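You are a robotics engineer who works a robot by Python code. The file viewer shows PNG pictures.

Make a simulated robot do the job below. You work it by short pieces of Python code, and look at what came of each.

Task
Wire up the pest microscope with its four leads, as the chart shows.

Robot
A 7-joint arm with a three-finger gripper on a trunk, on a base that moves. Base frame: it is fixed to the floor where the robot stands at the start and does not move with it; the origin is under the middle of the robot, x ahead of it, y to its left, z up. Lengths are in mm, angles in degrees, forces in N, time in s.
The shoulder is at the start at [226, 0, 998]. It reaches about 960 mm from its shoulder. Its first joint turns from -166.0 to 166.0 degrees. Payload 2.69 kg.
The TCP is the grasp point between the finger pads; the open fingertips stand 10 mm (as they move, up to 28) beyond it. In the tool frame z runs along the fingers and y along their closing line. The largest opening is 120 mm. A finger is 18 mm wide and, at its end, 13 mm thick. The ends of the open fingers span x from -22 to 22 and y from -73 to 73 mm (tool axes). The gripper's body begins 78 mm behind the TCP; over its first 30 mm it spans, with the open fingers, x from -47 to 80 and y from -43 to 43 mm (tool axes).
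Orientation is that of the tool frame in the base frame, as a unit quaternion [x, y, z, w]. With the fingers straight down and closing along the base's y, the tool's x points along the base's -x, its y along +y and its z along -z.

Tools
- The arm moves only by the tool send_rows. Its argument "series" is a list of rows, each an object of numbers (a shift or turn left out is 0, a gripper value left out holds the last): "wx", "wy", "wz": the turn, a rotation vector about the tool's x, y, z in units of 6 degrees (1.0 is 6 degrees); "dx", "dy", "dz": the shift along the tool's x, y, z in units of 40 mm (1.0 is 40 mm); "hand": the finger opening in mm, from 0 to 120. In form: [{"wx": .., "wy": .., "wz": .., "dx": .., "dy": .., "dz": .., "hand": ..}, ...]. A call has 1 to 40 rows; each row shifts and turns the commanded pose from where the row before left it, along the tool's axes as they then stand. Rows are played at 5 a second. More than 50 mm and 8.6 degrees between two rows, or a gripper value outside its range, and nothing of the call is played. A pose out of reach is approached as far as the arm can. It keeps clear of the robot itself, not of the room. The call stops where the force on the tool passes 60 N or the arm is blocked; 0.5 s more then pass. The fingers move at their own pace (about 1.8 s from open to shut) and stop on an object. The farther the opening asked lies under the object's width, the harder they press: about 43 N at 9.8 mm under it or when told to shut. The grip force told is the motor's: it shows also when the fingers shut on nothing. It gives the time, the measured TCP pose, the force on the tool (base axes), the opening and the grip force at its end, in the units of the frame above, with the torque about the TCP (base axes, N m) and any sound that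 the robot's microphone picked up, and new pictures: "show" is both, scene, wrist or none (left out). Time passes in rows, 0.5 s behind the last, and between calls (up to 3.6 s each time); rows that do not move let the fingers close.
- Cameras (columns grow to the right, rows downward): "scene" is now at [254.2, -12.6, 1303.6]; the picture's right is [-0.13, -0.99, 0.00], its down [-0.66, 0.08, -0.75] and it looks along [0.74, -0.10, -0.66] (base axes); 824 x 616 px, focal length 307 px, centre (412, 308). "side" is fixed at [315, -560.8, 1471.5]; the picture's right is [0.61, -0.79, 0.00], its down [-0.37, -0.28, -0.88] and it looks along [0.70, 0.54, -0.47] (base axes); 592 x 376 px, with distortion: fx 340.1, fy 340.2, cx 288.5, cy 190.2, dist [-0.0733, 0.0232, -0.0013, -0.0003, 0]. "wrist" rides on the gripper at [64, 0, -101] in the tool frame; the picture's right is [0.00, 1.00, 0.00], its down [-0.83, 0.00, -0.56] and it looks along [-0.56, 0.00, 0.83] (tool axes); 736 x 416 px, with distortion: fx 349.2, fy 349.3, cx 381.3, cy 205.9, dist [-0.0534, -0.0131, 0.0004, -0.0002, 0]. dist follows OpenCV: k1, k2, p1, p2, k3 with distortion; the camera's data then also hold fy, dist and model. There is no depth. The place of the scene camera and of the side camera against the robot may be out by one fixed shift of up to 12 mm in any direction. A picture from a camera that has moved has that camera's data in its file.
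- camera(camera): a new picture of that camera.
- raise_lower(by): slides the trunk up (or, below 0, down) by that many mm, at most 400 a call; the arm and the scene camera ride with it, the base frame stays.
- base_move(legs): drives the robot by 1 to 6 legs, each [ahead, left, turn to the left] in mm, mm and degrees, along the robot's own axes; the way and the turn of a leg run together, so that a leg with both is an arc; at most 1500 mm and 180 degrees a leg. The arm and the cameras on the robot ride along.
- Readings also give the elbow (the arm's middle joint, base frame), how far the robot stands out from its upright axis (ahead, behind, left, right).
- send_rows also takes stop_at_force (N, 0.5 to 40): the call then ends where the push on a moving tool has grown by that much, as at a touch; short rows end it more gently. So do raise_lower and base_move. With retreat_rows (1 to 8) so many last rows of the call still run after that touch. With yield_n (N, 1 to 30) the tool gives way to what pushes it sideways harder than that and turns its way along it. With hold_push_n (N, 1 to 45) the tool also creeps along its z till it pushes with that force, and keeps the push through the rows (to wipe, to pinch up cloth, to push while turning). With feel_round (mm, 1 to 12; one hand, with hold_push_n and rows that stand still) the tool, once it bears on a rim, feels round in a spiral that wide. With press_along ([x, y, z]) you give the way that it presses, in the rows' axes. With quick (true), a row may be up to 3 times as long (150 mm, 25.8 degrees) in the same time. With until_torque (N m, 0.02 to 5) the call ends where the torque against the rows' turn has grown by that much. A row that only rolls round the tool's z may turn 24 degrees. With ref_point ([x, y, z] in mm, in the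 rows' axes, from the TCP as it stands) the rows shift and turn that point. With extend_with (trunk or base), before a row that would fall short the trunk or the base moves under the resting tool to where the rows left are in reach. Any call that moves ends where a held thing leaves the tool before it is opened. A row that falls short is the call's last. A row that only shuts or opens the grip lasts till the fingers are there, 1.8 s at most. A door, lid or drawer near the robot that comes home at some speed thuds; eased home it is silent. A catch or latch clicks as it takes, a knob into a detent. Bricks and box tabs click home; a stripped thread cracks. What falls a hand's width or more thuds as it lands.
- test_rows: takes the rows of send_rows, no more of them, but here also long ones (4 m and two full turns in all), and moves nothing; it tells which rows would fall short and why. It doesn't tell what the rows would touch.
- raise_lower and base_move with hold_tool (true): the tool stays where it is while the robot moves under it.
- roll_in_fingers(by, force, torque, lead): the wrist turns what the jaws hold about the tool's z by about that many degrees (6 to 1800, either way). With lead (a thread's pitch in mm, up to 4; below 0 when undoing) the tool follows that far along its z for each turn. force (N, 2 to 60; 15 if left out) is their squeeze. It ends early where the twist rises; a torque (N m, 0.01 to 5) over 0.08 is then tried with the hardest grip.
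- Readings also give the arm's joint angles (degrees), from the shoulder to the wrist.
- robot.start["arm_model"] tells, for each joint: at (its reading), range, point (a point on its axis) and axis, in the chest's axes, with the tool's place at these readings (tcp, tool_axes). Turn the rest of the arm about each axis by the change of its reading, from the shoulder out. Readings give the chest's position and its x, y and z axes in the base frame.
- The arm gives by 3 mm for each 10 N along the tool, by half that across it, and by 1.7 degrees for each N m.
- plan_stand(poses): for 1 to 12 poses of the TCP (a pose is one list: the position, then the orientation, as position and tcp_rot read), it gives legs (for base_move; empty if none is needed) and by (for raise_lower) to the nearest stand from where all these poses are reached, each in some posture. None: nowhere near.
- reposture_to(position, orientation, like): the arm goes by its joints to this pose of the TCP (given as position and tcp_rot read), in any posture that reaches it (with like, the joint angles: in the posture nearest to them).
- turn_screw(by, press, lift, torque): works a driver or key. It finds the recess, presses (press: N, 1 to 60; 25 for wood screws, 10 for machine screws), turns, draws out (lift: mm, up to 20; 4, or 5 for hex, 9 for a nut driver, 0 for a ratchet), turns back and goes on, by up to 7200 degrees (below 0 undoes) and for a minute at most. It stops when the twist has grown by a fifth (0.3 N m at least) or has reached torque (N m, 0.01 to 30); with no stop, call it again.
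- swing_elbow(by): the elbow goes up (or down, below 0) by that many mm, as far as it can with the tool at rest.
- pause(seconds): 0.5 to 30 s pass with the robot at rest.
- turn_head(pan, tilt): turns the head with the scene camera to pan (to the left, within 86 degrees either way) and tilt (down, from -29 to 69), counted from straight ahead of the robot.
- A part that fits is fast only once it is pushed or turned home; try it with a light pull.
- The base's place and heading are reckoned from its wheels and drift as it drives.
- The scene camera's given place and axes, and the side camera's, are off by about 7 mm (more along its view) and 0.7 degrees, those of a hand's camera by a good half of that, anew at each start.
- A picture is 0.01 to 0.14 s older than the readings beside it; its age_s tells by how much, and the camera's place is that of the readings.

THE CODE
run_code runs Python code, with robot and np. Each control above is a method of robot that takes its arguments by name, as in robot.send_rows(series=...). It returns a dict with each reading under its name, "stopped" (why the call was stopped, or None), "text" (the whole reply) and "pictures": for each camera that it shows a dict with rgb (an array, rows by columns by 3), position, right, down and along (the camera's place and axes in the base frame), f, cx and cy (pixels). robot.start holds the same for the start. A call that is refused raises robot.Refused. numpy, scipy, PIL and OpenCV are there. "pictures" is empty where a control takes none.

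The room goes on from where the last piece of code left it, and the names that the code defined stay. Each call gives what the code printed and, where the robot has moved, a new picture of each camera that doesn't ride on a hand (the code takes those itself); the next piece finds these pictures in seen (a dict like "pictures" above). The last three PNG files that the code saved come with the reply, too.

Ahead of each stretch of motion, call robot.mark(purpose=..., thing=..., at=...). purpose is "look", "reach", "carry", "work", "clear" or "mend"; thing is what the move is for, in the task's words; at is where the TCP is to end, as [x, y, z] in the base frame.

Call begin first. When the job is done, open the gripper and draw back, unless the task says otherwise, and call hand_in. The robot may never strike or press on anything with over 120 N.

Request:
begin()

```text
The code runs in /workdir/runs/start0.
clock: 0.0
position: [571.7, 52.5, 1089.2]
tcp_rot: [0.0, 1.0, 0.0, 0.0]
force: [-0.2, -0.6, 0.1]
moment: [0.0, 0.0, -0.01]
grip_width: 120.1
gripper_force: 0.1
joint angles: [52.1, 111.9, -51.9, 108.5, -53.8, 115.1, -107.6]
elbow: [447.6, -241.4, 1153.7]
trunk travel left (down, up): [-575.0, 38.0]
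robot x, y, heading: [-1.0, 0.1, 0.2]
stands out: [618.0, 306.0, 306.0, 310.0]
chest position: [126.0, -0.2, 998.0]
chest axes: [[1.0, 0.0, 0.0], [0.0, 1.0, 0.0], [0.0, 0.0, 1.0]]
head pan, tilt: [-7.3, 41.6]
at 0 s; pictures: scene, side
```

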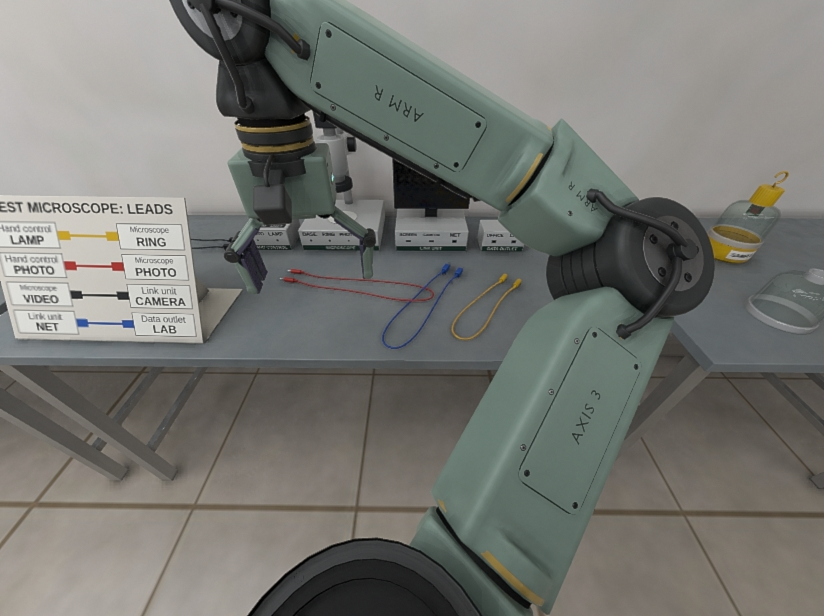

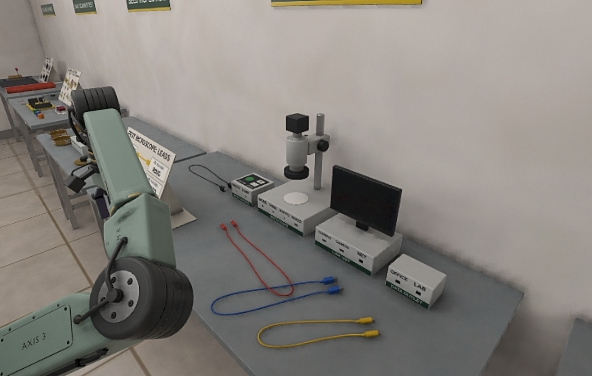

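```python
import cv2, json
from PIL import Image
print({k:(v if k!='pictures' else list(v.keys())) for k,v in robot.start.items() if k!='text'})
P=robot.start['pictures']
for n,p in P.items():
    print(n,{k:v for k,v in p.items() if k!='rgb'})
def save(img,name,box=None,s=1):
    im=Image.fromarray(np.asarray(img).astype(np.uint8))
    if box: im=im.crop(box)
    if s!=1: im=im.resize((int(im.width*s),int(im.height*s)),Image.LANCZOS)
    im.save(name)
w=robot.camera(camera='wrist')
print({k:v for k,v in w.items() if k!='pictures'})
W0=w['pictures']['wrist']
print({k:v for k,v in W0.items() if k!='rgb'})
save(W0['rgb'],'w0.png',None,2)
save(P['scene']['rgb'],'s0.png',(0,160,560,370),3)
save(P['side']['rgb'],'d0.png',(170,90,470,370),4)
```

```text
{'stopped': None, 'clock': 0.0, 'position': [571.7, 52.5, 1089.2], 'tcp_rot': [0.0, 1.0, 0.0, 0.0], 'force': [-0.2, -0.6, 0.1], 'moment': [0.0, 0.0, -0.01], 'grip_width': 120.1, 'gripper_force': 0.1, 'joint angles': [52.1, 111.9, -51.9, 108.5, -53.8, 115.1, -107.6], 'elbow': [447.6, -241.4, 1153.7], 'trunk travel left (down, up)': [-575.0, 38.0], 'robot x, y, heading': [-1.0, 0.1, 0.2], 'stands out': [618.0, 306.0, 306.0, 310.0], 'chest position': [126.0, -0.2, 998.0], 'chest axes': [[1.0, 0.0, 0.0], [0.0, 1.0, 0.0], [0.0, 0.0, 1.0]], 'head pan, tilt': [-7.3, 41.6], 'pictures': ['scene', 'wrist', 'side'], 'arm_model': {'at': [52.08, 111.9, -51.92, 108.47, -53.79, 115.08, -107.65], 'range': [[-164.0, 164.0], [-66.0, 124.0], [-147.0, 147.0], [2.0, 147.0], [-164.0, 164.0], [-115.0, 115.0], [-172.0, 172.0]], 'point': [[100.0, 0.0, 100.0], [100.0, 0.0, 0.0], [161.6, -79.0, 40.3], [322.2, -240.0, 154.5], [378.2, -157.7, 222.3], [445.4, 53.6, 326.2], [445.4, 53.6, 256.2]], 'axis': [[0.0, 0.0, -1.0], [-0.7889, -0.6146, 0.0], [0.5702,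 -0.7319, 0.373], [-0.667, -0.1474, 0.7303], [0.2742, 0.8629, 0.4246], [-0.953, 0.303, -0.0003], [0.0006, 0.0006, -1.0]], 'slides': [False, False, False, False, False, False, False], 'tcp': [445.5, 53.7, 90.8], 'tool_axes': [[-1.0, -0.0001, -0.0006], [-0.0001, 1.0, 0.0006], [0.0006, 0.0006, -1.0]]}}
scene {'position': array([ 254.2,  -12.6, 1303.6]), 'right': array([-0.1273, -0.9919,  0.    ]), 'down': array([-0.6582,  0.0845, -0.7481]), 'along': array([ 0.742 , -0.0952, -0.6636]), 'f': 306.9, 'cx': 412.0, 'cy': 308.0, 'age_s': 0.026}
wrist {'position': array([ 505.1,   53.5, 1189.9]), 'right': array([-3.8e-03,  1.0e+00,  4.0e-04]), 'down': array([0.8315, 0.003 , 0.5556]), 'along': array([ 0.5556,  0.0025, -0.8315]), 'f': 349.2, 'cx': 381.3, 'cy': 205.9, 'fy': 349.3, 'dist': array([-0.0534, -0.0131,  0.0004, -0.0002,  0.    ]), 'model': 'radial', 'age_s': 0.038}
side {'position': array([ 315. , -560.8, 1471.5]), 'right': array([ 0.6091, -0.7931,  0.    ]), 'down': array([-0.3694, -0.2837, -0.8849]), 'along': array([ 0.7018,  0.539 , -0.4657]), 'f': 340.1, 'cx': 288.5, 'cy': 190.2, 'fy': 340.2, 'dist': array([-0.0733,  0.0232, -0.0013, -0.0003,  0.    ]), 'model': 'radial', 'age_s': 0.025}
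{'stopped': None, 'text': 'taken', 'taken': ''}
{'position': array([ 505.1,   53.5, 1189.9]), 'right': array([-3.8e-03,  1.0e+00,  4.0e-04]), 'down': array([0.8315, 0.003 , 0.5556]), 'along': array([ 0.5556,  0.0025, -0.8315]), 'f': 349.2, 'cx': 381.3, 'cy': 205.9, 'fy': 349.3, 'dist': array([-0.0534, -0.0131,  0.0004, -0.0002,  0.    ]), 'model': 'radial', 'age_s': 0.038}
at 0 s; pictures: w0.png, s0.png, d0.png
```

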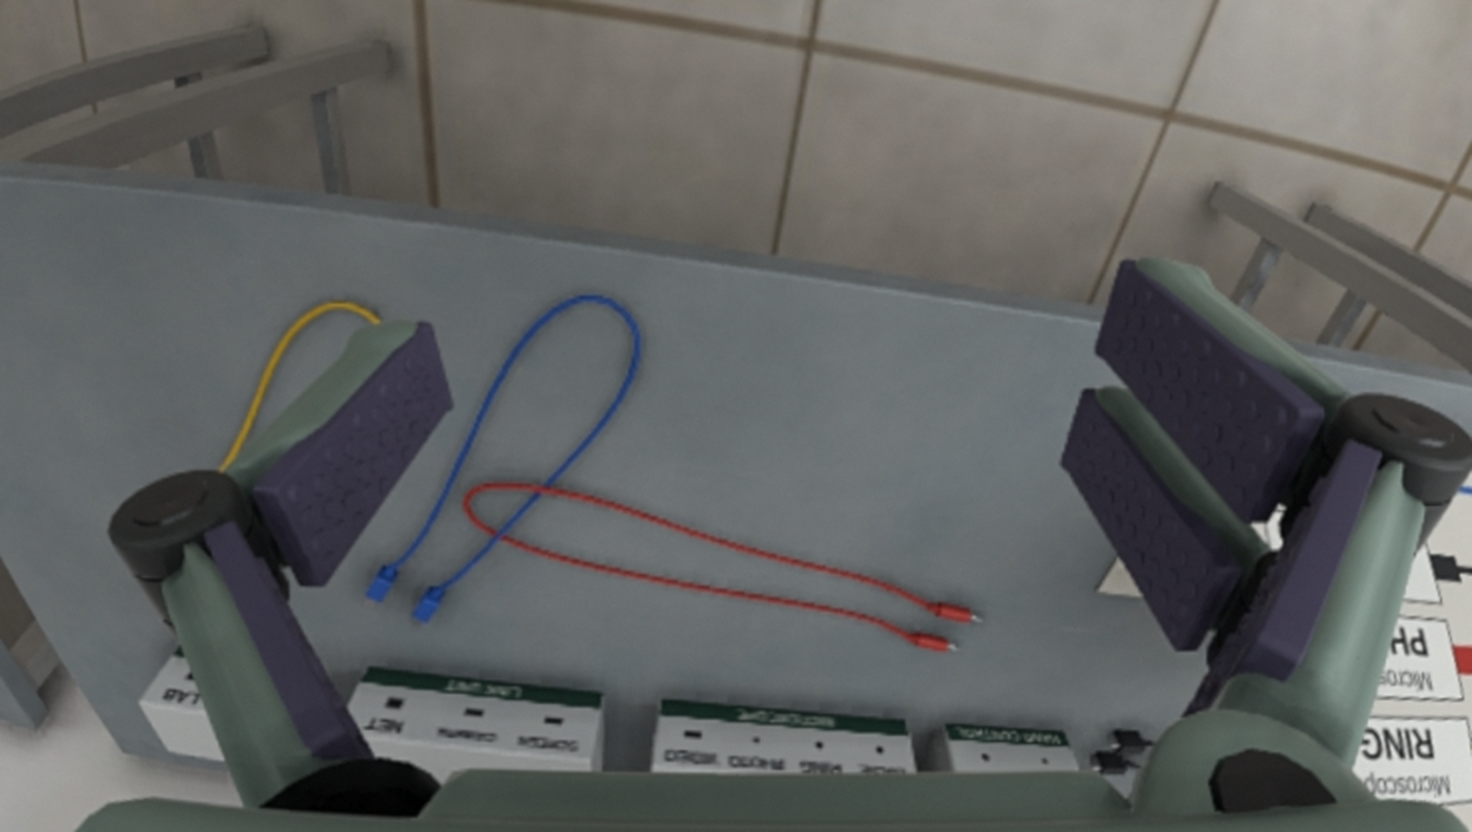

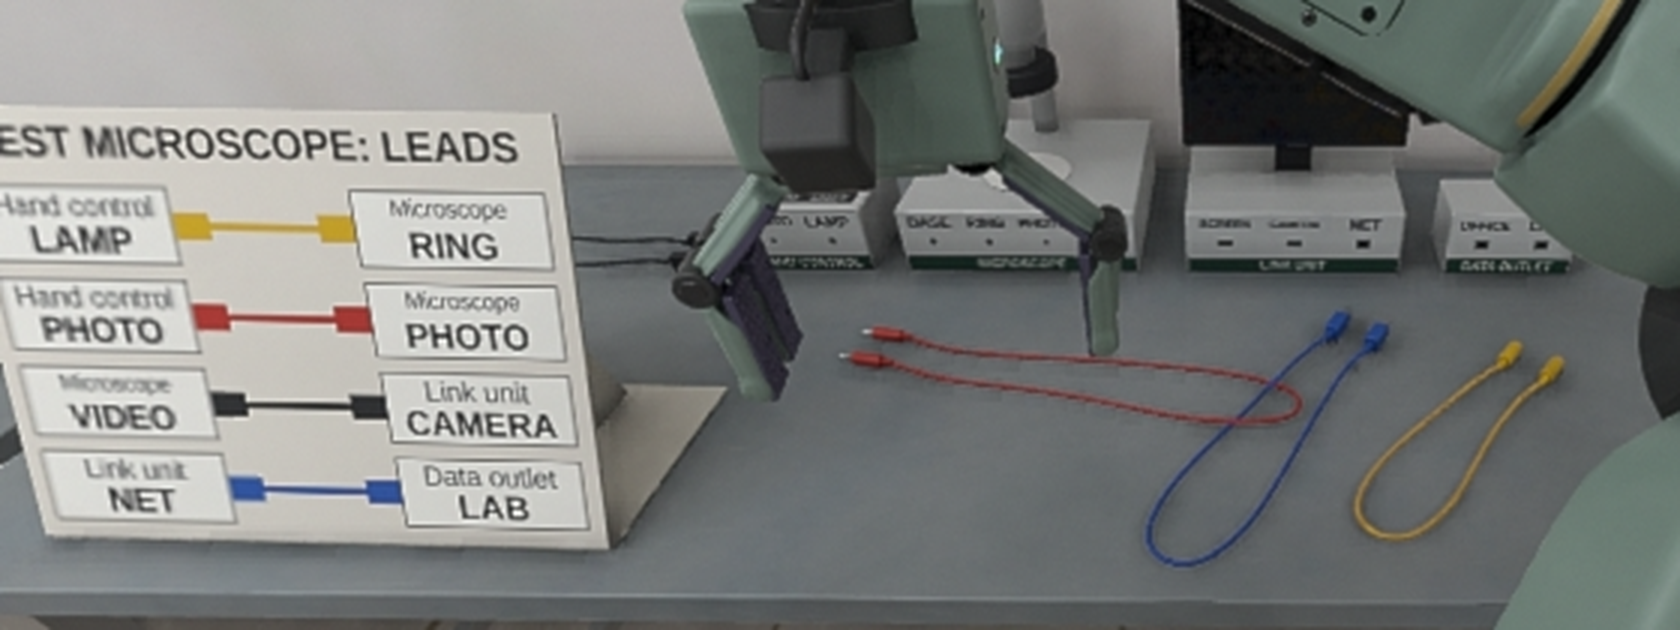

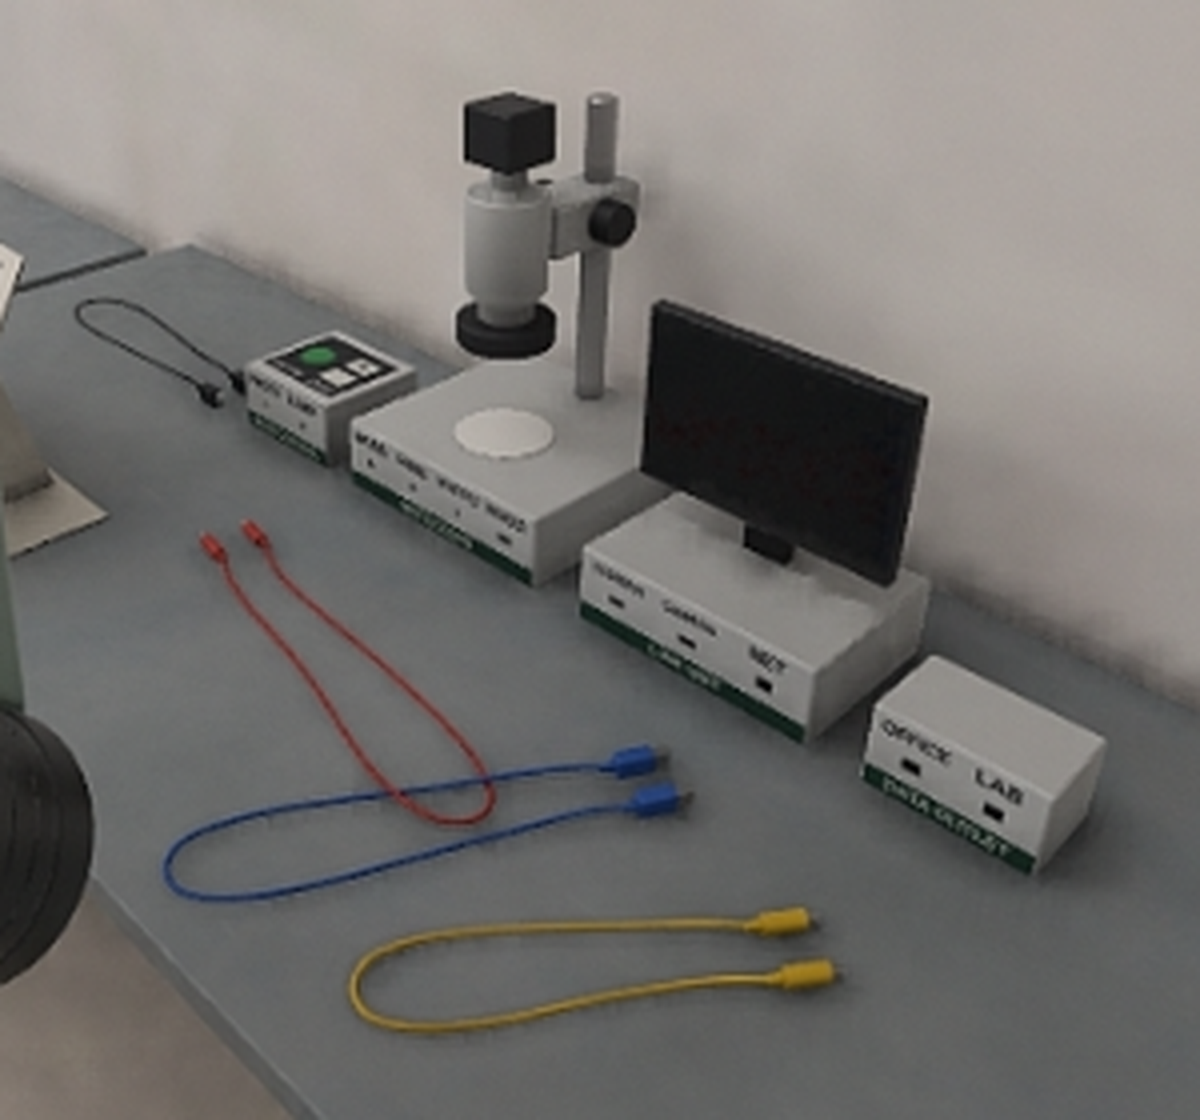

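```python
from scipy.spatial.transform import Rotation as Rot
from scipy.optimize import least_squares
from PIL import ImageDraw
np.set_printoptions(precision=2,suppress=True,linewidth=160)
def Kof(c): return np.array([[c['f'],0,c['cx']],[0,c.get('fy',c['f']),c['cy']],[0,0,1.]])
def Rof(c):
    M=np.array([c['right'],c['down'],c['along']],float)
    U,_,V=np.linalg.svd(M); return U@V
def ray(c,uv):
    d=np.array(c.get('dist',np.zeros(5)),float)
    n=cv2.undistortPointsIter(np.array([[uv]],float),Kof(c),d,None,None,(cv2.TERM_CRITERIA_COUNT|cv2.TERM_CRITERIA_EPS,50,1e-10))[0,0]
    v=Rof(c).T@np.array([n[0],n[1],1.]); return np.array(c['position'],float),v/np.linalg.norm(v)
def proj(c,X):
    X=np.atleast_2d(np.array(X,float)); Y=(X-c['position'])@Rof(c).T
    d=np.array(c.get('dist',np.zeros(5)),float)
    uv,_=cv2.projectPoints(Y.reshape(-1,1,3),np.zeros(3),np.zeros(3),Kof(c),d)
    uv=uv.reshape(-1,2); return uv[0] if len(uv)==1 else uv
def onplane(c,uv,z=None,n=None,p0=None):
    o,v=ray(c,uv)
    if n is None: n=np.array([0,0,1.]);p0=np.array([0,0,z])
    return o+v*np.dot(np.array(p0)-o,n)/np.dot(v,n)
def tri(obs):
    A=np.zeros((3,3));b=np.zeros(3)
    for c,uv in obs:
        o,v=ray(c,uv);M=np.eye(3)-np.outer(v,v);A+=M;b+=M@o
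    X=np.linalg.solve(A,b)
    return X,[np.round(proj(c,X)-np.array(uv),1) for c,uv in obs]
def zoom(c,name,box,s,step=10,pts=None,gain=1.0,gamma=1.0):
    img=c['rgb'] if isinstance(c,dict) else c
    x0,y0,x1,y1=[int(b) for b in box]
    a=np.asarray(img).astype(np.float32)
    a=np.clip(((a/255)**gamma)*gain*255,0,255).astype(np.uint8)
    im=Image.fromarray(a).crop((x0,y0,x1,y1)).resize((int((x1-x0)*s),int((y1-y0)*s)),Image.BICUBIC)
    d=ImageDraw.Draw(im)
    for x in range((x0//step+1)*step,x1,step):
        X=(x-x0+.5)*s; d.line([(X,0),(X,8)],fill=(255,255,0)); d.text((X+2,8),str(x),fill=(255,255,0))
    for y in range((y0//step+1)*step,y1,step):
        Y=(y-y0+.5)*s; d.line([(0,Y),(8,Y)],fill=(255,255,0)); d.text((10,Y-5),str(y),fill=(255,255,0))
    if pts is not None:
        for p in np.atleast_2d(pts):
            X=(p[0]-x0+.5)*s;Y=(p[1]-y0+.5)*s
            d.line([(X-5,Y),(X+5,Y)],fill=(0,255,0));d.line([(X,Y-5),(X,Y+5)],fill=(0,255,0))
    if name: im.save(name)
    return im
S0=P['scene'];D0=P['side']
zoom(S0,'a.png',(180,210,540,310),5)
zoom(W0,'b.png',(60,260,600,400),3.4)
zoom(D0,'c.png',(180,150,460,350),6)
```

```text
at 0 s; pictures: a.png, b.png, c.png
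```

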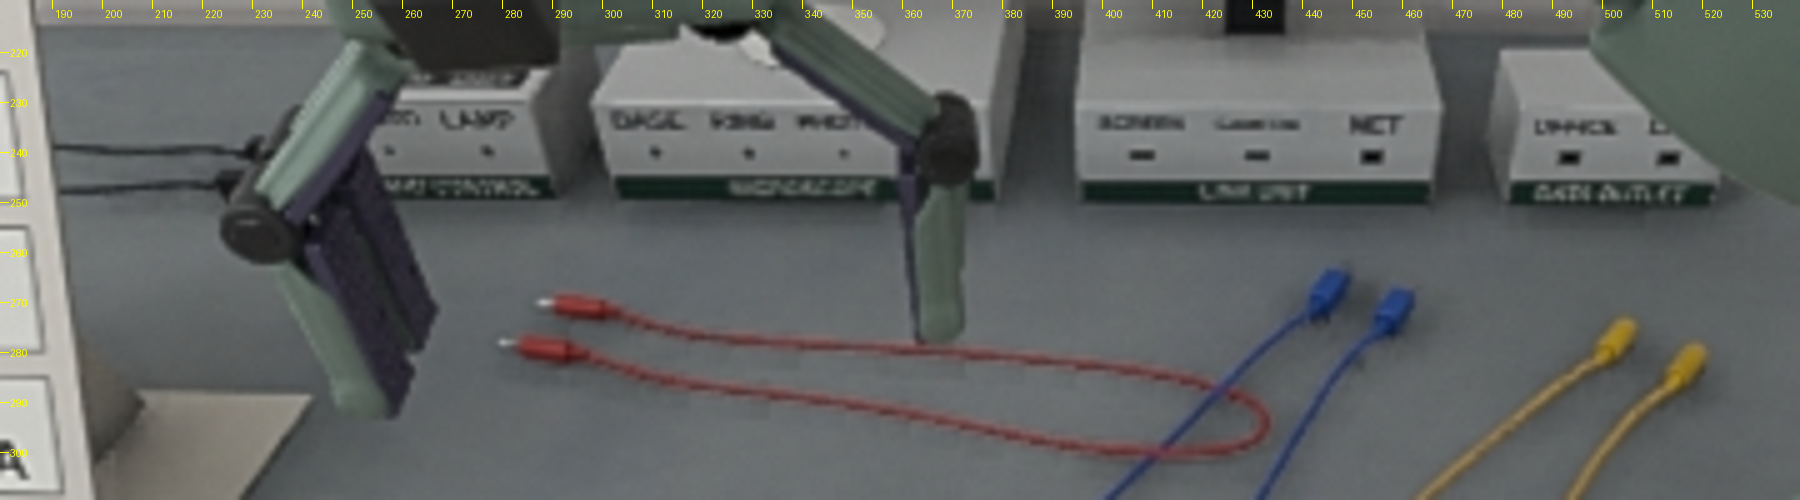

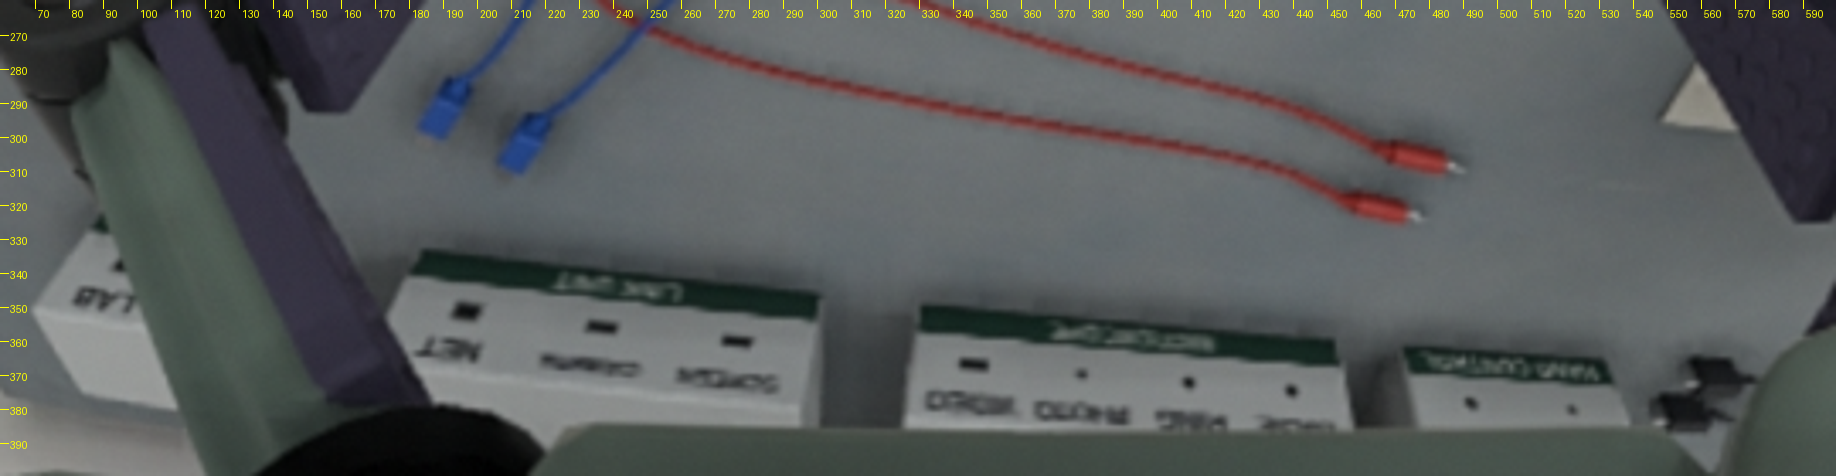

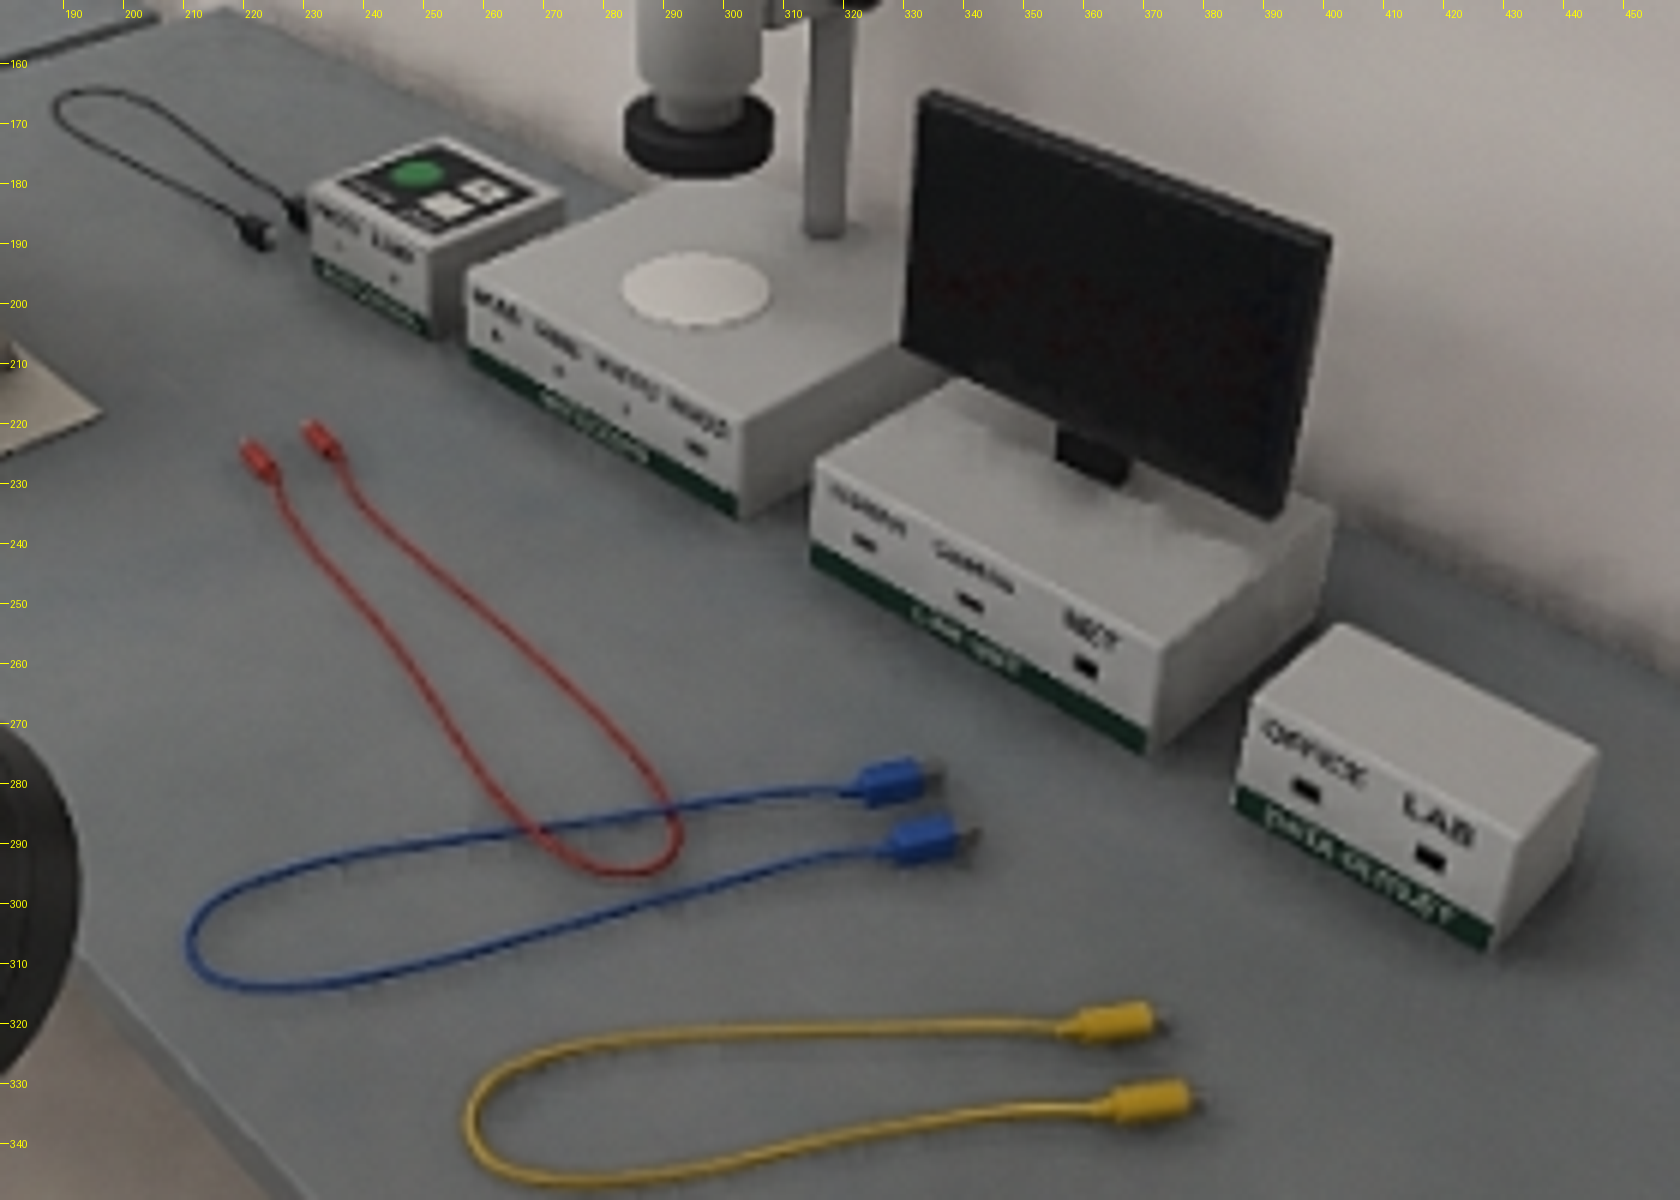

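```python
def px(box,s): return lambda X,Y:(box[0]+X/s-.5,box[1]+Y/s-.5)
a=px((180,210),5);b=px((60,260),3.4);c=px((180,150),6)
F={'hc_photo':(a(390,151),b(1572,409),c(339,246)),
'hc_lamp':(a(488,152),b(1471,403),c(394,279)),
'm_base':(a(656,153),b(1291,391),c(497,335)),
'm_ring':(a(749,154),b(1189,383),c(560,371)),
'm_photo':(a(844,154),b(1082,374),c(627,410)),
'm_video':(None,b(974,365),c(697,449)),
'l_screen':(a(1142,155),b(737,342),c(865,543)),
'l_camera':(a(1257,156),b(602,327),c(970,602)),
'l_net':(a(1372,157),b(467,312),c(1086,668)),
'o_office':(a(1570,158),None,c(1307,791)),
'o_lab':(a(1669,159),None,c(1431,859)),
'red1':(a(579,306),b(1383,210),c(321,439)),
'red2':(a(544,349),b(1421,158),c(258,458)),
'blue1':(a(1329,290),b(521,151),c(893,781)),
'blue2':(a(1395,309),b(444,115),c(925,838)),
'yel1':(a(1617,339),None,c(1118,1021)),
'yel2':(a(1687,364),None,c(1152,1101)),
'l_botR':(a(1432,206),b(421,249),c(1146,755)),
'l_botL':(a(1081,204),b(820,294),c(811,563)),
'm_botR':(a(996,202),b(920,305),c(739,521)),
'm_botL':(a(617,199),b(1336,339),c(469,366)),
'l_topR':(a(1442,103),None,c(1160,647)),
'l_topL':(a(1076,101),None,c(815,459)),
'm_topL':(a(591,98),None,c(467,272)),
'o_topL':(a(1490,107),None,c(1251,698)),
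'blk1':(None,b(1712,375),c(256,231)),
'blk2':(None,b(1683,412),c(300,213)),
'chartcorner':(a(313,395),b(1660,121),c(103,412)),
}
X0={}
for k,v in F.items():
    obs=[(cam,uv) for cam,uv in zip((S0,W0,D0),v) if uv is not None]
    X,e=tri(obs);X0[k]=X;print(k,X,[list(x) for x in e])
```

```text
hc_photo [1136.28  333.45  840.13] [[np.float64(4.0), np.float64(0.7)], [np.float64(6.2), np.float64(1.6)], [np.float64(0.0), np.float64(0.1)]]
hc_lamp [1125.87  273.6   840.68] [[np.float64(4.1), np.float64(0.8)], [np.float64(6.0), np.float64(1.4)], [np.float64(-0.1), np.float64(-0.1)]]
m_base [1109.72  172.21  842.09] [[np.float64(4.2), np.float64(0.7)], [np.float64(6.0), np.float64(1.8)], [np.float64(-0.4), np.float64(-0.0)]]
m_ring [1102.63  116.79  841.12] [[np.float64(4.2), np.float64(0.8)], [np.float64(5.8), np.float64(1.7)], [np.float64(-0.5), np.float64(-0.2)]]
m_photo [1093.69   59.67  841.31] [[np.float64(4.3), np.float64(1.0)], [np.float64(5.7), np.float64(1.8)], [np.float64(-0.6), np.float64(-0.4)]]
m_video [1076.36   -5.62  845.77] [[np.float64(0.2), np.float64(1.2)], [np.float64(-0.1), np.float64(0.6)]]
l_screen [1066.24 -117.93  842.61] [[np.float64(4.5), np.float64(1.2)], [np.float64(5.6), np.float64(2.3)], [np.float64(-1.1), np.float64(-0.7)]]
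l_camera [1055.9  -186.04  842.63] [[np.float64(4.5), np.float64(1.2)], [np.float64(5.5), np.float64(2.5)], [np.float64(-1.3), np.float64(-0.7)]]
l_net [1047.06 -254.75  841.63] [[np.float64(4.7), np.float64(1.3)], [np.float64(5.6), np.float64(2.3)], [np.float64(-1.4), np.float64(-1.1)]]
o_office [1054.05 -370.4   826.48] [[np.float64(0.8), np.float64(2.0)], [np.float64(0.1), np.float64(-2.4)]]
o_lab [1046.67 -431.22  825.53] [[np.float64(0.8), np.float64(2.0)], [np.float64(0.1), np.float64(-2.5)]]
red1 [993.62 208.5  813.28] [[np.float64(3.9), np.float64(0.9)], [np.float64(5.4), np.float64(1.4)], [np.float64(-0.2), np.float64(-0.3)]]
red2 [955.46 221.38 813.39] [[np.float64(3.9), np.float64(0.7)], [np.float64(5.7), np.float64(1.7)], [np.float64(-0.3), np.float64(0.0)]]
blue1 [ 949.55 -208.77  816.73] [[np.float64(4.7), np.float64(1.1)], [np.float64(5.7), np.float64(1.6)], [np.float64(-1.3), np.float64(-1.4)]]
blue2 [ 926.26 -240.01  816.81] [[np.float64(4.5), np.float64(1.3)], [np.float64(5.4), np.float64(2.0)], [np.float64(-1.3), np.float64(-1.3)]]
yel1 [ 905.46 -352.64  798.5 ] [[np.float64(0.9), np.float64(2.0)], [np.float64(0.3), np.float64(-2.5)]]
yel2 [ 876.98 -381.98  798.99] [[np.float64(1.0), np.float64(2.2)], [np.float64(0.3), np.float64(-2.9)]]
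l_botR [1041.88 -292.97  809.11] [[np.float64(4.2), np.float64(1.0)], [np.float64(5.0), np.float64(2.6)], [np.float64(-1.4), np.float64(-0.6)]]
l_botL [1072.81  -81.32  808.84] [[np.float64(4.6), np.float64(0.9)], [np.float64(5.7), np.float64(1.9)], [np.float64(-1.1), np.float64(-0.5)]]
m_botR [1080.86  -28.64  809.25] [[np.float64(4.2), np.float64(0.9)], [np.float64(5.3), np.float64(1.8)], [np.float64(-0.9), np.float64(-0.5)]]
m_botL [1116.39  203.12  807.21] [[np.float64(4.4), np.float64(1.1)], [np.float64(5.8), np.float64(1.7)], [np.float64(-0.3), np.float64(-0.4)]]
l_topR [1063.34 -287.4   864.01] [[np.float64(0.8), np.float64(2.1)], [np.float64(0.1), np.float64(-2.3)]]
l_topL [1095.76  -70.36  864.05] [[np.float64(0.7), np.float64(1.7)], [np.float64(0.0), np.float64(-1.7)]]
m_topL [1136.94  218.72  864.41] [[np.float64(0.8), np.float64(1.6)], [np.float64(-0.1), np.float64(-1.3)]]
o_topL [1083.84 -327.38  844.32] [[np.float64(1.2), np.float64(3.1)], [np.float64(0.1), np.float64(-3.7)]]
blk1 [1127.48  406.15  828.14] [[np.float64(1.0), np.float64(2.0)], [np.float64(0.0), np.float64(0.9)]]
blk2 [1162.49  399.21  830.05] [[np.float64(1.0), np.float64(1.9)], [np.float64(0.0), np.float64(0.9)]]
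chartcorner [936.02 336.37 808.89] [[np.float64(4.0), np.float64(0.6)], [np.float64(6.5), np.float64(1.6)], [np.float64(0.1), np.float64(0.2)]]
at 0 s; pictures: none, as the robot has not moved
```

```python
ZT=808
for nm,uv in dict(edgeL=(10,357),edgeM=(400,361),edgeR=(500,362),chartFL=(15,338),chartFR=(203,342),chartBR=(242,289),back=(200,215)).items():
    print(nm,onplane(S0,uv,ZT))
for nm,uv in dict(footL1=(120,480),footL2=(165,480),footR=(820,478)).items(): print(nm,onplane(S0,uv,0))
print('chart top R',tri([(S0,(185,198)),(D0,(175,154))]))
print('mic cam top',tri([(S0,(322,112)),(D0,(297,116))]))
def topview(c,z,xr=(620,1400),yr=(-620,780),s=1.0):
    xs=np.arange(xr[1],xr[0],-1/s);ys=np.arange(yr[1],yr[0],-1/s)
    Y,X=np.meshgrid(ys,xs)
    pts=np.stack([X,Y,np.full_like(X,z)],-1).reshape(-1,3)
    Yc=(pts-c['position'])@Rof(c).T
    xn=Yc[:,0]/Yc[:,2];yn=Yc[:,1]/Yc[:,2];r2=xn*xn+yn*yn
    d=np.array(c.get('dist',np.zeros(5)));k=1+d[0]*r2+d[1]*r2*r2
    u=c['f']*(xn*k+2*d[2]*xn*yn+d[3]*(r2+2*xn*xn))+c['cx'];v=c.get('fy',c['f'])*(yn*k+d[2]*(r2+2*yn*yn)+2*d[3]*xn*yn)+c['cy']
    bad=(Yc[:,2]<=0)|(r2>2.6);u[bad]=-10
    im=cv2.remap(np.ascontiguousarray(c['rgb']),u.reshape(X.shape).astype(np.float32),v.reshape(X.shape).astype(np.float32),cv2.INTER_CUBIC)
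    im=Image.fromarray(im);dr=ImageDraw.Draw(im)
    st=100 if s<3 else (20 if s<8 else 10)
    for x in range(int(xr[0]//st+1)*st,int(xr[1]),st):
        dr.line([(0,(xr[1]-x)*s),(10,(xr[1]-x)*s)],fill=(255,255,0));dr.text((12,(xr[1]-x)*s-5),str(x),fill=(255,255,0))
    for y in range(int(yr[0]//st+1)*st,int(yr[1]),st):
        dr.line([((yr[1]-y)*s,0),((yr[1]-y)*s,10)],fill=(255,255,0));dr.text(((yr[1]-y)*s+2,12),str(y),fill=(255,255,0))
    return im
topview(S0,ZT+3).save('a.png');topview(D0,ZT+3).save('b.png');topview(W0,ZT+3).save('c.png')
def Rdown(yaw,tilt=0):
    # yaw: heading of the plug (tool -x); tilt>0: fingers point forward
    return Rot.from_euler('z',yaw,degrees=True)*Rot.from_euler('y',-tilt,degrees=True)*Rot.from_quat([0,1,0,0])
def pose(p,yaw,tilt=0): return list(map(float,p))+list(map(float,Rdown(yaw,tilt).as_quat()))
allp=[pose((1110,330,860),-8),pose((1030,-250,860),-8),pose((1005,-430,860),-8),pose((990,205,830),75),pose((1170,410,830),-95),pose((870,-380,830),-40)]
for ps in (allp,allp[:4]+allp[5:],[allp[0],allp[4],allp[1]]):
    r=robot.plan_stand(poses=ps);print(r['text'])
```

```text
edgeL [762.86 758.   808.  ]
edgeM [650.11 -38.76 808.  ]
edgeR [ 621.7  -239.92  808.  ]
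chartFL [820.86 792.05 808.  ]
chartFR [755.98 378.86 808.  ]
chartBR [939.27 347.88 808.  ]
back [1421.92  627.58  808.  ]
footL1 [ 849.2  1065.88    0.  ]
footL2 [826.72 890.79   0.  ]
footR [  505.95 -1665.69     0.  ]
chart top R (array([ 902.69,  355.33, 1064.75]), [array([-0.1, -0.2]), array([0. , 0.1])])
mic cam top (array([1228.01,  103.44, 1156.34]), [array([-0.7, -1.6]), array([0.2, 1.1])])
legs: [[525.0, 75.0, 0.0]]
by: 0.0
legs: [[450.0, 0.0, 0.0]]
by: 0.0
legs: [[450.0, 150.0, 0.0]]
by: 0.0
at 0 s; pictures: scene, side, a.png, b.png, c.png
```

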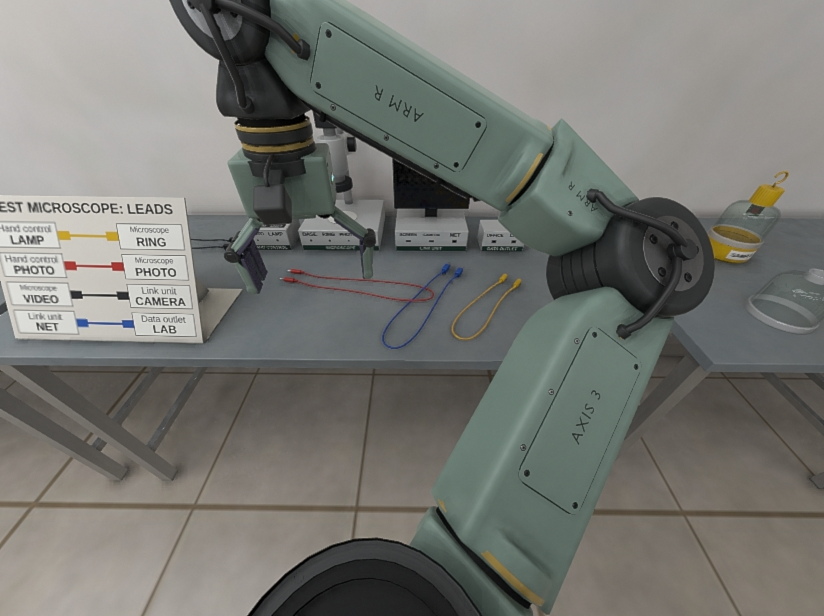

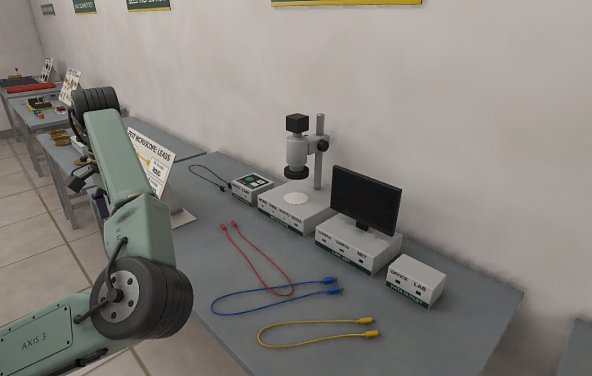

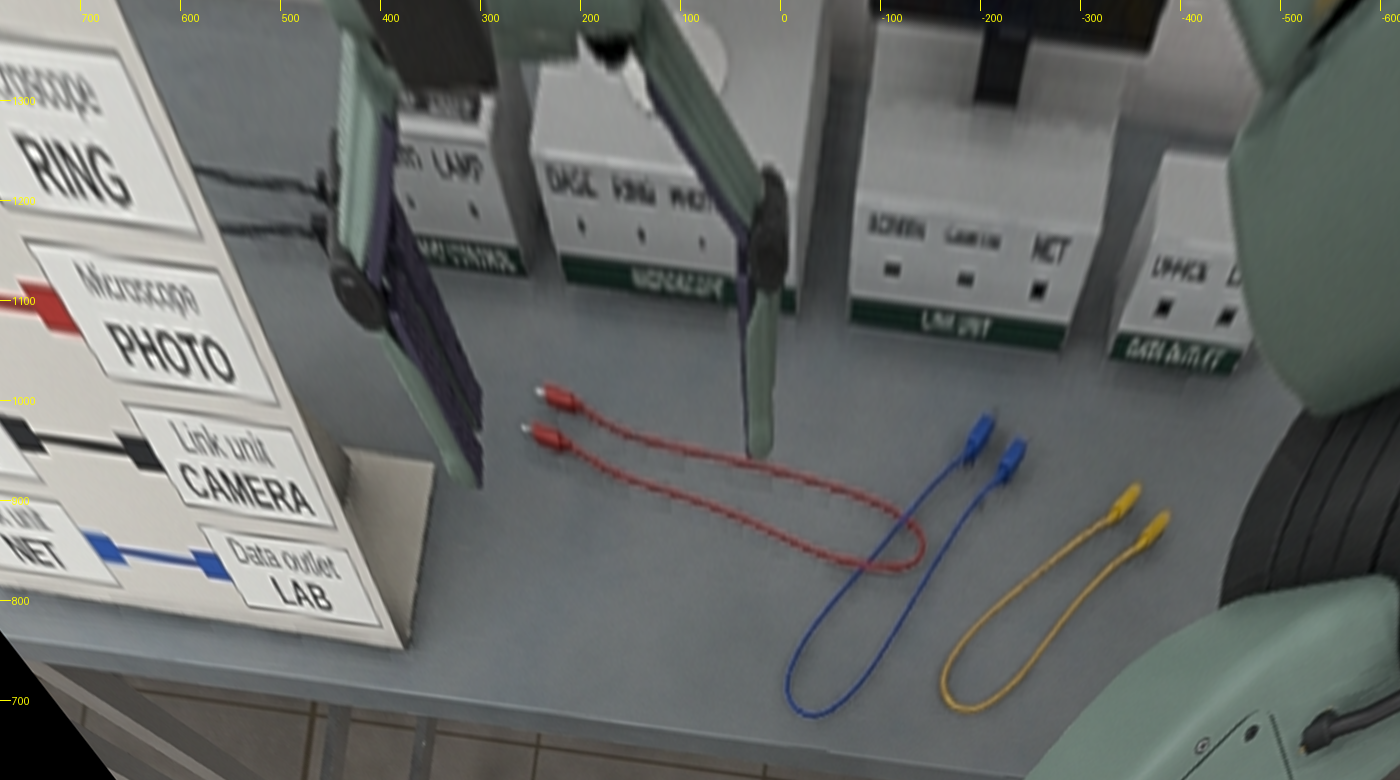

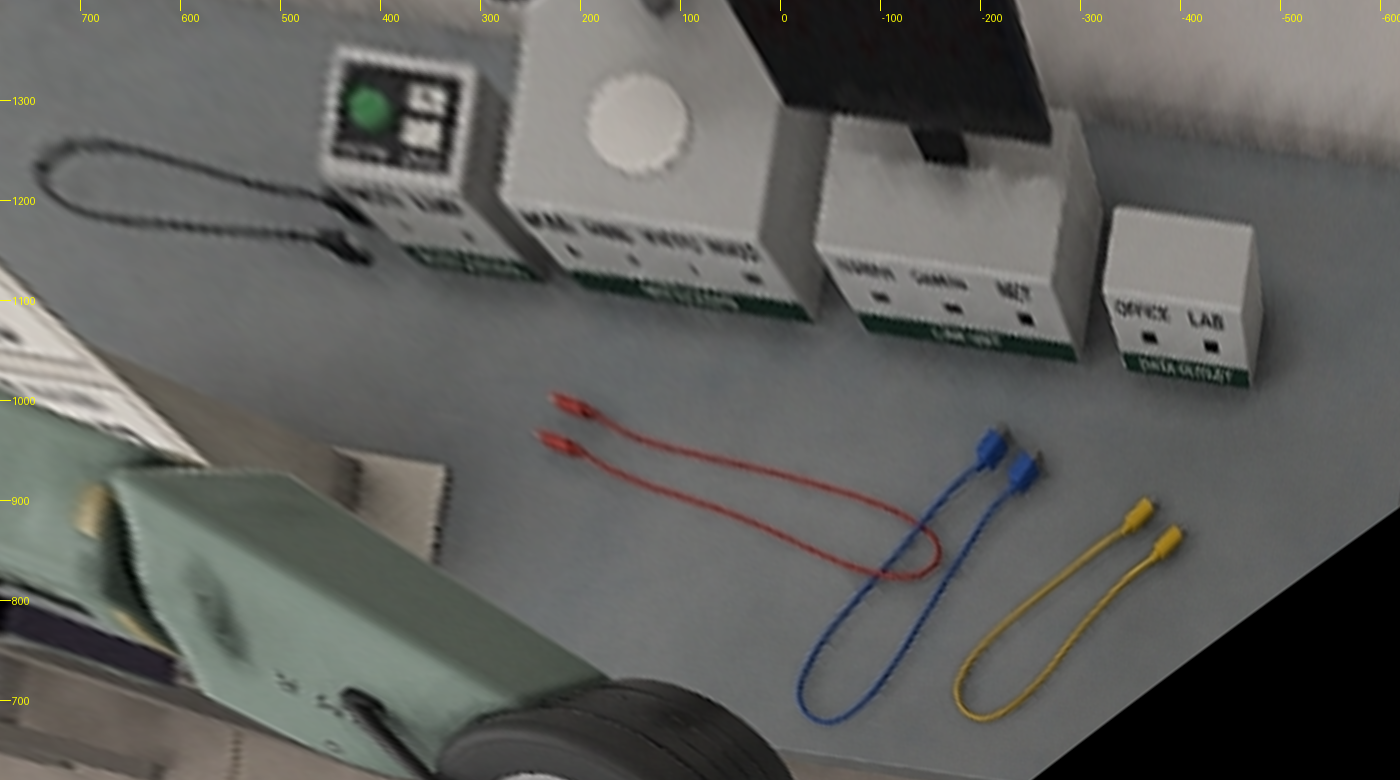

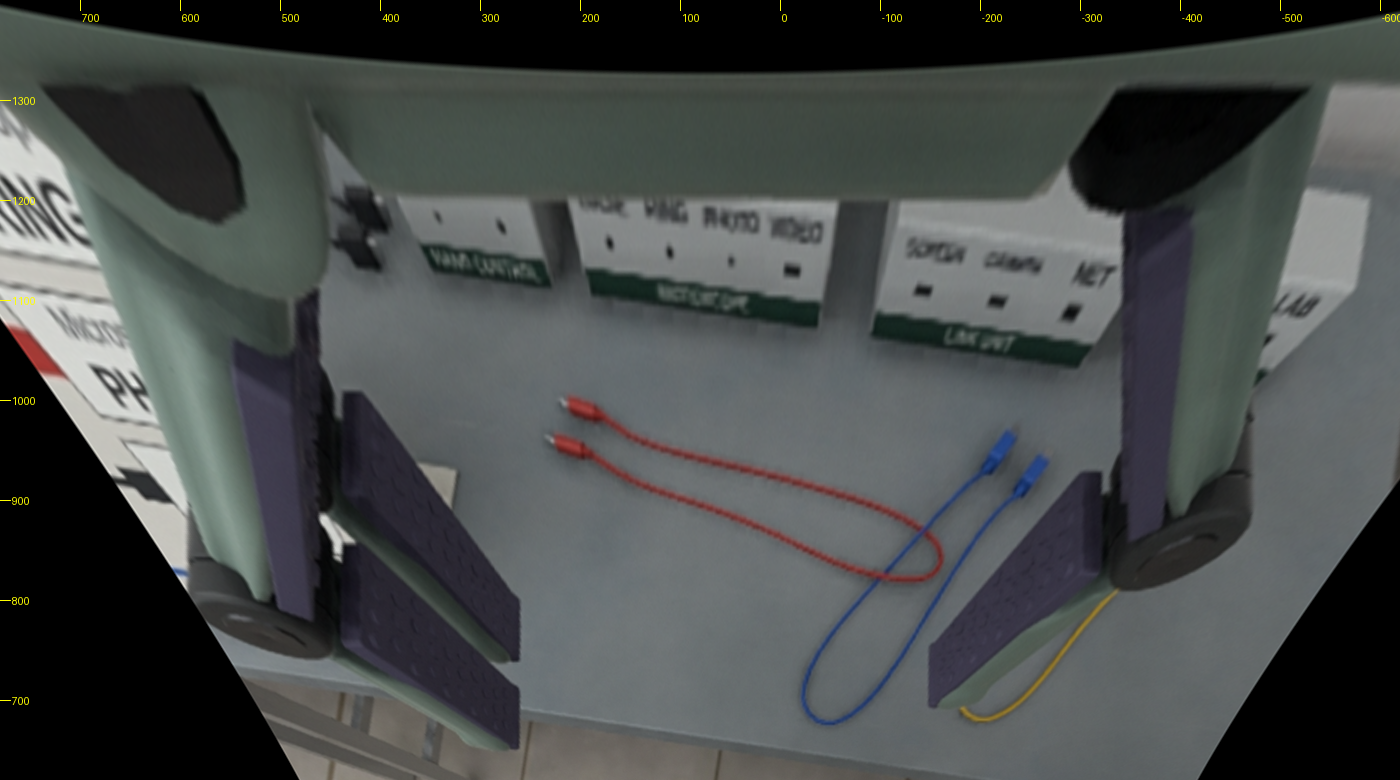

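```python
AM=robot.start['arm_model']
AT=np.array(AM['at']);PT=np.array(AM['point']);AX=np.array(AM['axis']);AX/=np.linalg.norm(AX,axis=1)[:,None];RG=np.array(AM['range'])
T0=np.array(AM['tcp']);A0=np.array(AM['tool_axes']).T
def fk(q):
    R=np.eye(3);t=np.zeros(3);pts=[]
    for i in range(7):
        pts.append(R@PT[i]+t)
        Ri=Rot.from_rotvec(AX[i]*np.radians(q[i]-AT[i])).as_matrix()
        ti=PT[i]-Ri@PT[i]
        t=R@ti+t;R=R@Ri
    return R@T0+t,R@A0,pts
def ik(p,Rt,base,q0,zc=998,w=0.02):
    Rb=Rot.from_euler('z',base[2],degrees=True).as_matrix();c0=np.array([base[0],base[1],0])+Rb@np.array([127,0,zc])
    pl=Rb.T@(np.array(p)-c0);Rl=Rb.T@Rt.as_matrix()
    def f(q):
        pp,RR,_=fk(q);return np.r_[pp-pl,300*Rot.from_matrix(RR@Rl.T).as_rotvec(),w*(q-q0)]
    s=least_squares(f,np.clip(q0,RG[:,0]+2.1,RG[:,1]-2.1),bounds=(RG[:,0]+2,RG[:,1]-2))
    return s.x,np.linalg.norm(s.fun[:6]),Rb@fk(s.x)[2][3]+c0
tg=[('red1',(995,200,835),75),('hcph',(1110,335,870),-8),('red2',(957,213,835),75),('mph',(1065,62,870),-8),('yel1',(890,-352,835),-42),('ring',(1075,120,870),-8),('lamp',(1100,275,870),-8),('blue1',(945,-205,835),-35),('net',(1020,-250,870),-8),('lab',(995,-428,870),-8),('blk1',(1150,435,835),-100),('blk2',(1195,425,835),-100),('cam',(1030,-183,870),-8)]
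for base in [(430,60,-8),(400,60,-8),(430,100,-8)]:
    print(base);q=AT.copy()
    for n,p,y in tg:
        q,e,el=ik(p,Rdown(y),base,q);print('  ',n,np.round(q),round(e,1),np.round(el))
# finger corners in tool frame
Rt=Rot.from_quat(robot.start['tcp_rot']);tp=np.array(robot.start['position'])
def tool_cam(c,p,R):
    d=dict(c);d['position']=R.inv().apply(c['position']-p)
    for k in('right','down','along'): d[k]=R.inv().apply(c[k])
    return d
WT=tool_cam(W0,tp,Rt);print({k:WT[k] for k in('position','right','down','along')})
pp=[proj(WT,[x,y,10]) for x,y in[(-9,-60),(9,-60),(22,60),(4,60),(-4,60),(-22,60)]]
zoom(W0,'a.png',(100,110,700,340),3,20,pp)
```

```text
(430, 60, -8)
   red1 [  28.   92.  -79.  126.  -82.   98. -164.] 0.0 [ 965. -156. 1015.]
   hcph [  4.  99. -83.  90. -81.  97. -93.] 0.0 [1009.   -9. 1058.]
   red2 [  26.   90.  -77.  131.  -82.   99. -157.] 0.0 [ 973. -143. 1006.]
   mph [  47.   95.  -76.  119.  -79.  100. -106.] 0.0 [ 888. -246. 1037.]
   yel1 [ 106.   87.  -77.  114.  -87.  103. -138.] 0.0 [ 540. -314.  989.]
   ring [  38.   98.  -78.  116.  -78.   97. -101.] 0.0 [ 925. -205. 1053.]
   lamp [ 14.  99. -82.  99. -79.  96. -93.] 0.0 [ 997.  -69. 1061.]
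   blue1 [  94.   88.  -77.  128.  -83.  102. -118.] 0.0 [ 615. -331.  993.]
   net [  83.   91.  -75.  110.  -84.  104. -153.] 0.0 [ 680. -332. 1013.]
   lab [  89.   92.  -77.   93.  -90.  103. -170.] 44.7 [ 648. -333. 1020.]
   blk1 [-15.  93. -82.  65. -91.  98.  -8.] 0.0 [1007.  107. 1019.]
   blk2 [-17.  93. -83.  54. -92.  98. -17.] 0.0 [1003.  122. 1022.]
   cam [  75.   82.  -68.  116.  -88.  113. -141.] 0.0 [ 729. -324.  963.]
(400, 60, -8)
   red1 [  28.   92.  -80.  121.  -83.   98. -169.] 0.0 [ 937. -153. 1016.]
   hcph [  2.  99. -84.  84. -82.  97. -98.] 0.0 [ 981.    1. 1055.]
   red2 [  26.   90.  -78.  127.  -83.   99. -162.] 0.0 [ 943. -143. 1007.]
   mph [  45.   95.  -77.  113.  -80.  100. -110.] 0.0 [ 870. -235. 1037.]
   yel1 [ 101.   88.  -78.  110.  -88.  102. -137.] 0.0 [ 538. -323.  993.]
   ring [  36.   97.  -79.  110.  -80.   98. -105.] 0.0 [ 905. -194. 1048.]
   lamp [ 12.  98. -82.  93. -81.  97. -98.] 0.0 [ 971.  -59. 1056.]
   blue1 [  89.   88.  -77.  124.  -84.  102. -118.] 0.0 [ 615. -333.  994.]
   net [  79.   91.  -75.  105.  -85.  104. -153.] 0.0 [ 679. -329. 1016.]
   lab [  85.   93.  -78.   88.  -90.  102. -170.] 45.0 [ 643. -332. 1025.]
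   blk1 [-18.  93. -82.  56. -92.  98. -14.] 0.0 [ 973.  123. 1022.]
   blk2 [-22.  94. -83.  41. -93.  97. -24.] 0.0 [ 964.  150. 1026.]
   cam [  71.   83.  -68.  110.  -90.  113. -142.] 0.0 [ 725. -317.  965.]
(430, 100, -8)
   red1 [  35.   91.  -78.  129.  -82.   99. -168.] 0.0 [ 941. -152. 1009.]
   hcph [ 10.  99. -82.  95. -80.  97. -94.] 0.0 [1003.   -7. 1058.]
   red2 [  33.   89.  -76.  135.  -81.  100. -161.] 0.0 [ 949. -142. 1000.]
   mph [  53.   94.  -75.  119.  -79.  101. -112.] 0.0 [ 861. -227. 1031.]
   yel1 [ 105.   88.  -78.  107.  -89.  102. -145.] 0.0 [ 545. -276.  992.]
   ring [  44.   98.  -78.  117.  -78.   97. -106.] 0.0 [ 900. -192. 1053.]
   lamp [ 20. 100. -82. 103. -79.  96. -95.] 0.0 [ 985.  -65. 1063.]
   blue1 [  96.   90.  -78.  123.  -84.  100. -126.] 0.0 [ 600. -289. 1002.]
   net [  85.   93.  -76.  105.  -84.  103. -159.] 0.0 [ 670. -292. 1023.]
   lab [  89.   95.  -80.   89.  -90.   99. -170.] 69.2 [ 647. -291. 1034.]
   blk1 [ -8.  95. -86.  73. -86.  95.  -7.] 0.0 [1013.  102. 1035.]
   blk2 [-10.  95. -87.  63. -87.  95. -15.] 0.0 [1012.  115. 1034.]
   cam [  79.   85.  -70.  111.  -87.  110. -148.] 0.0 [ 708. -289.  979.]
{'position': array([  66.6,    1. , -100.7]), 'right': array([ 0.,  1., -0.]), 'down': array([-0.83,  0.  , -0.56]), 'along': array([-0.56,  0.  ,  0.83])}
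at 0 s; pictures: a.png
```

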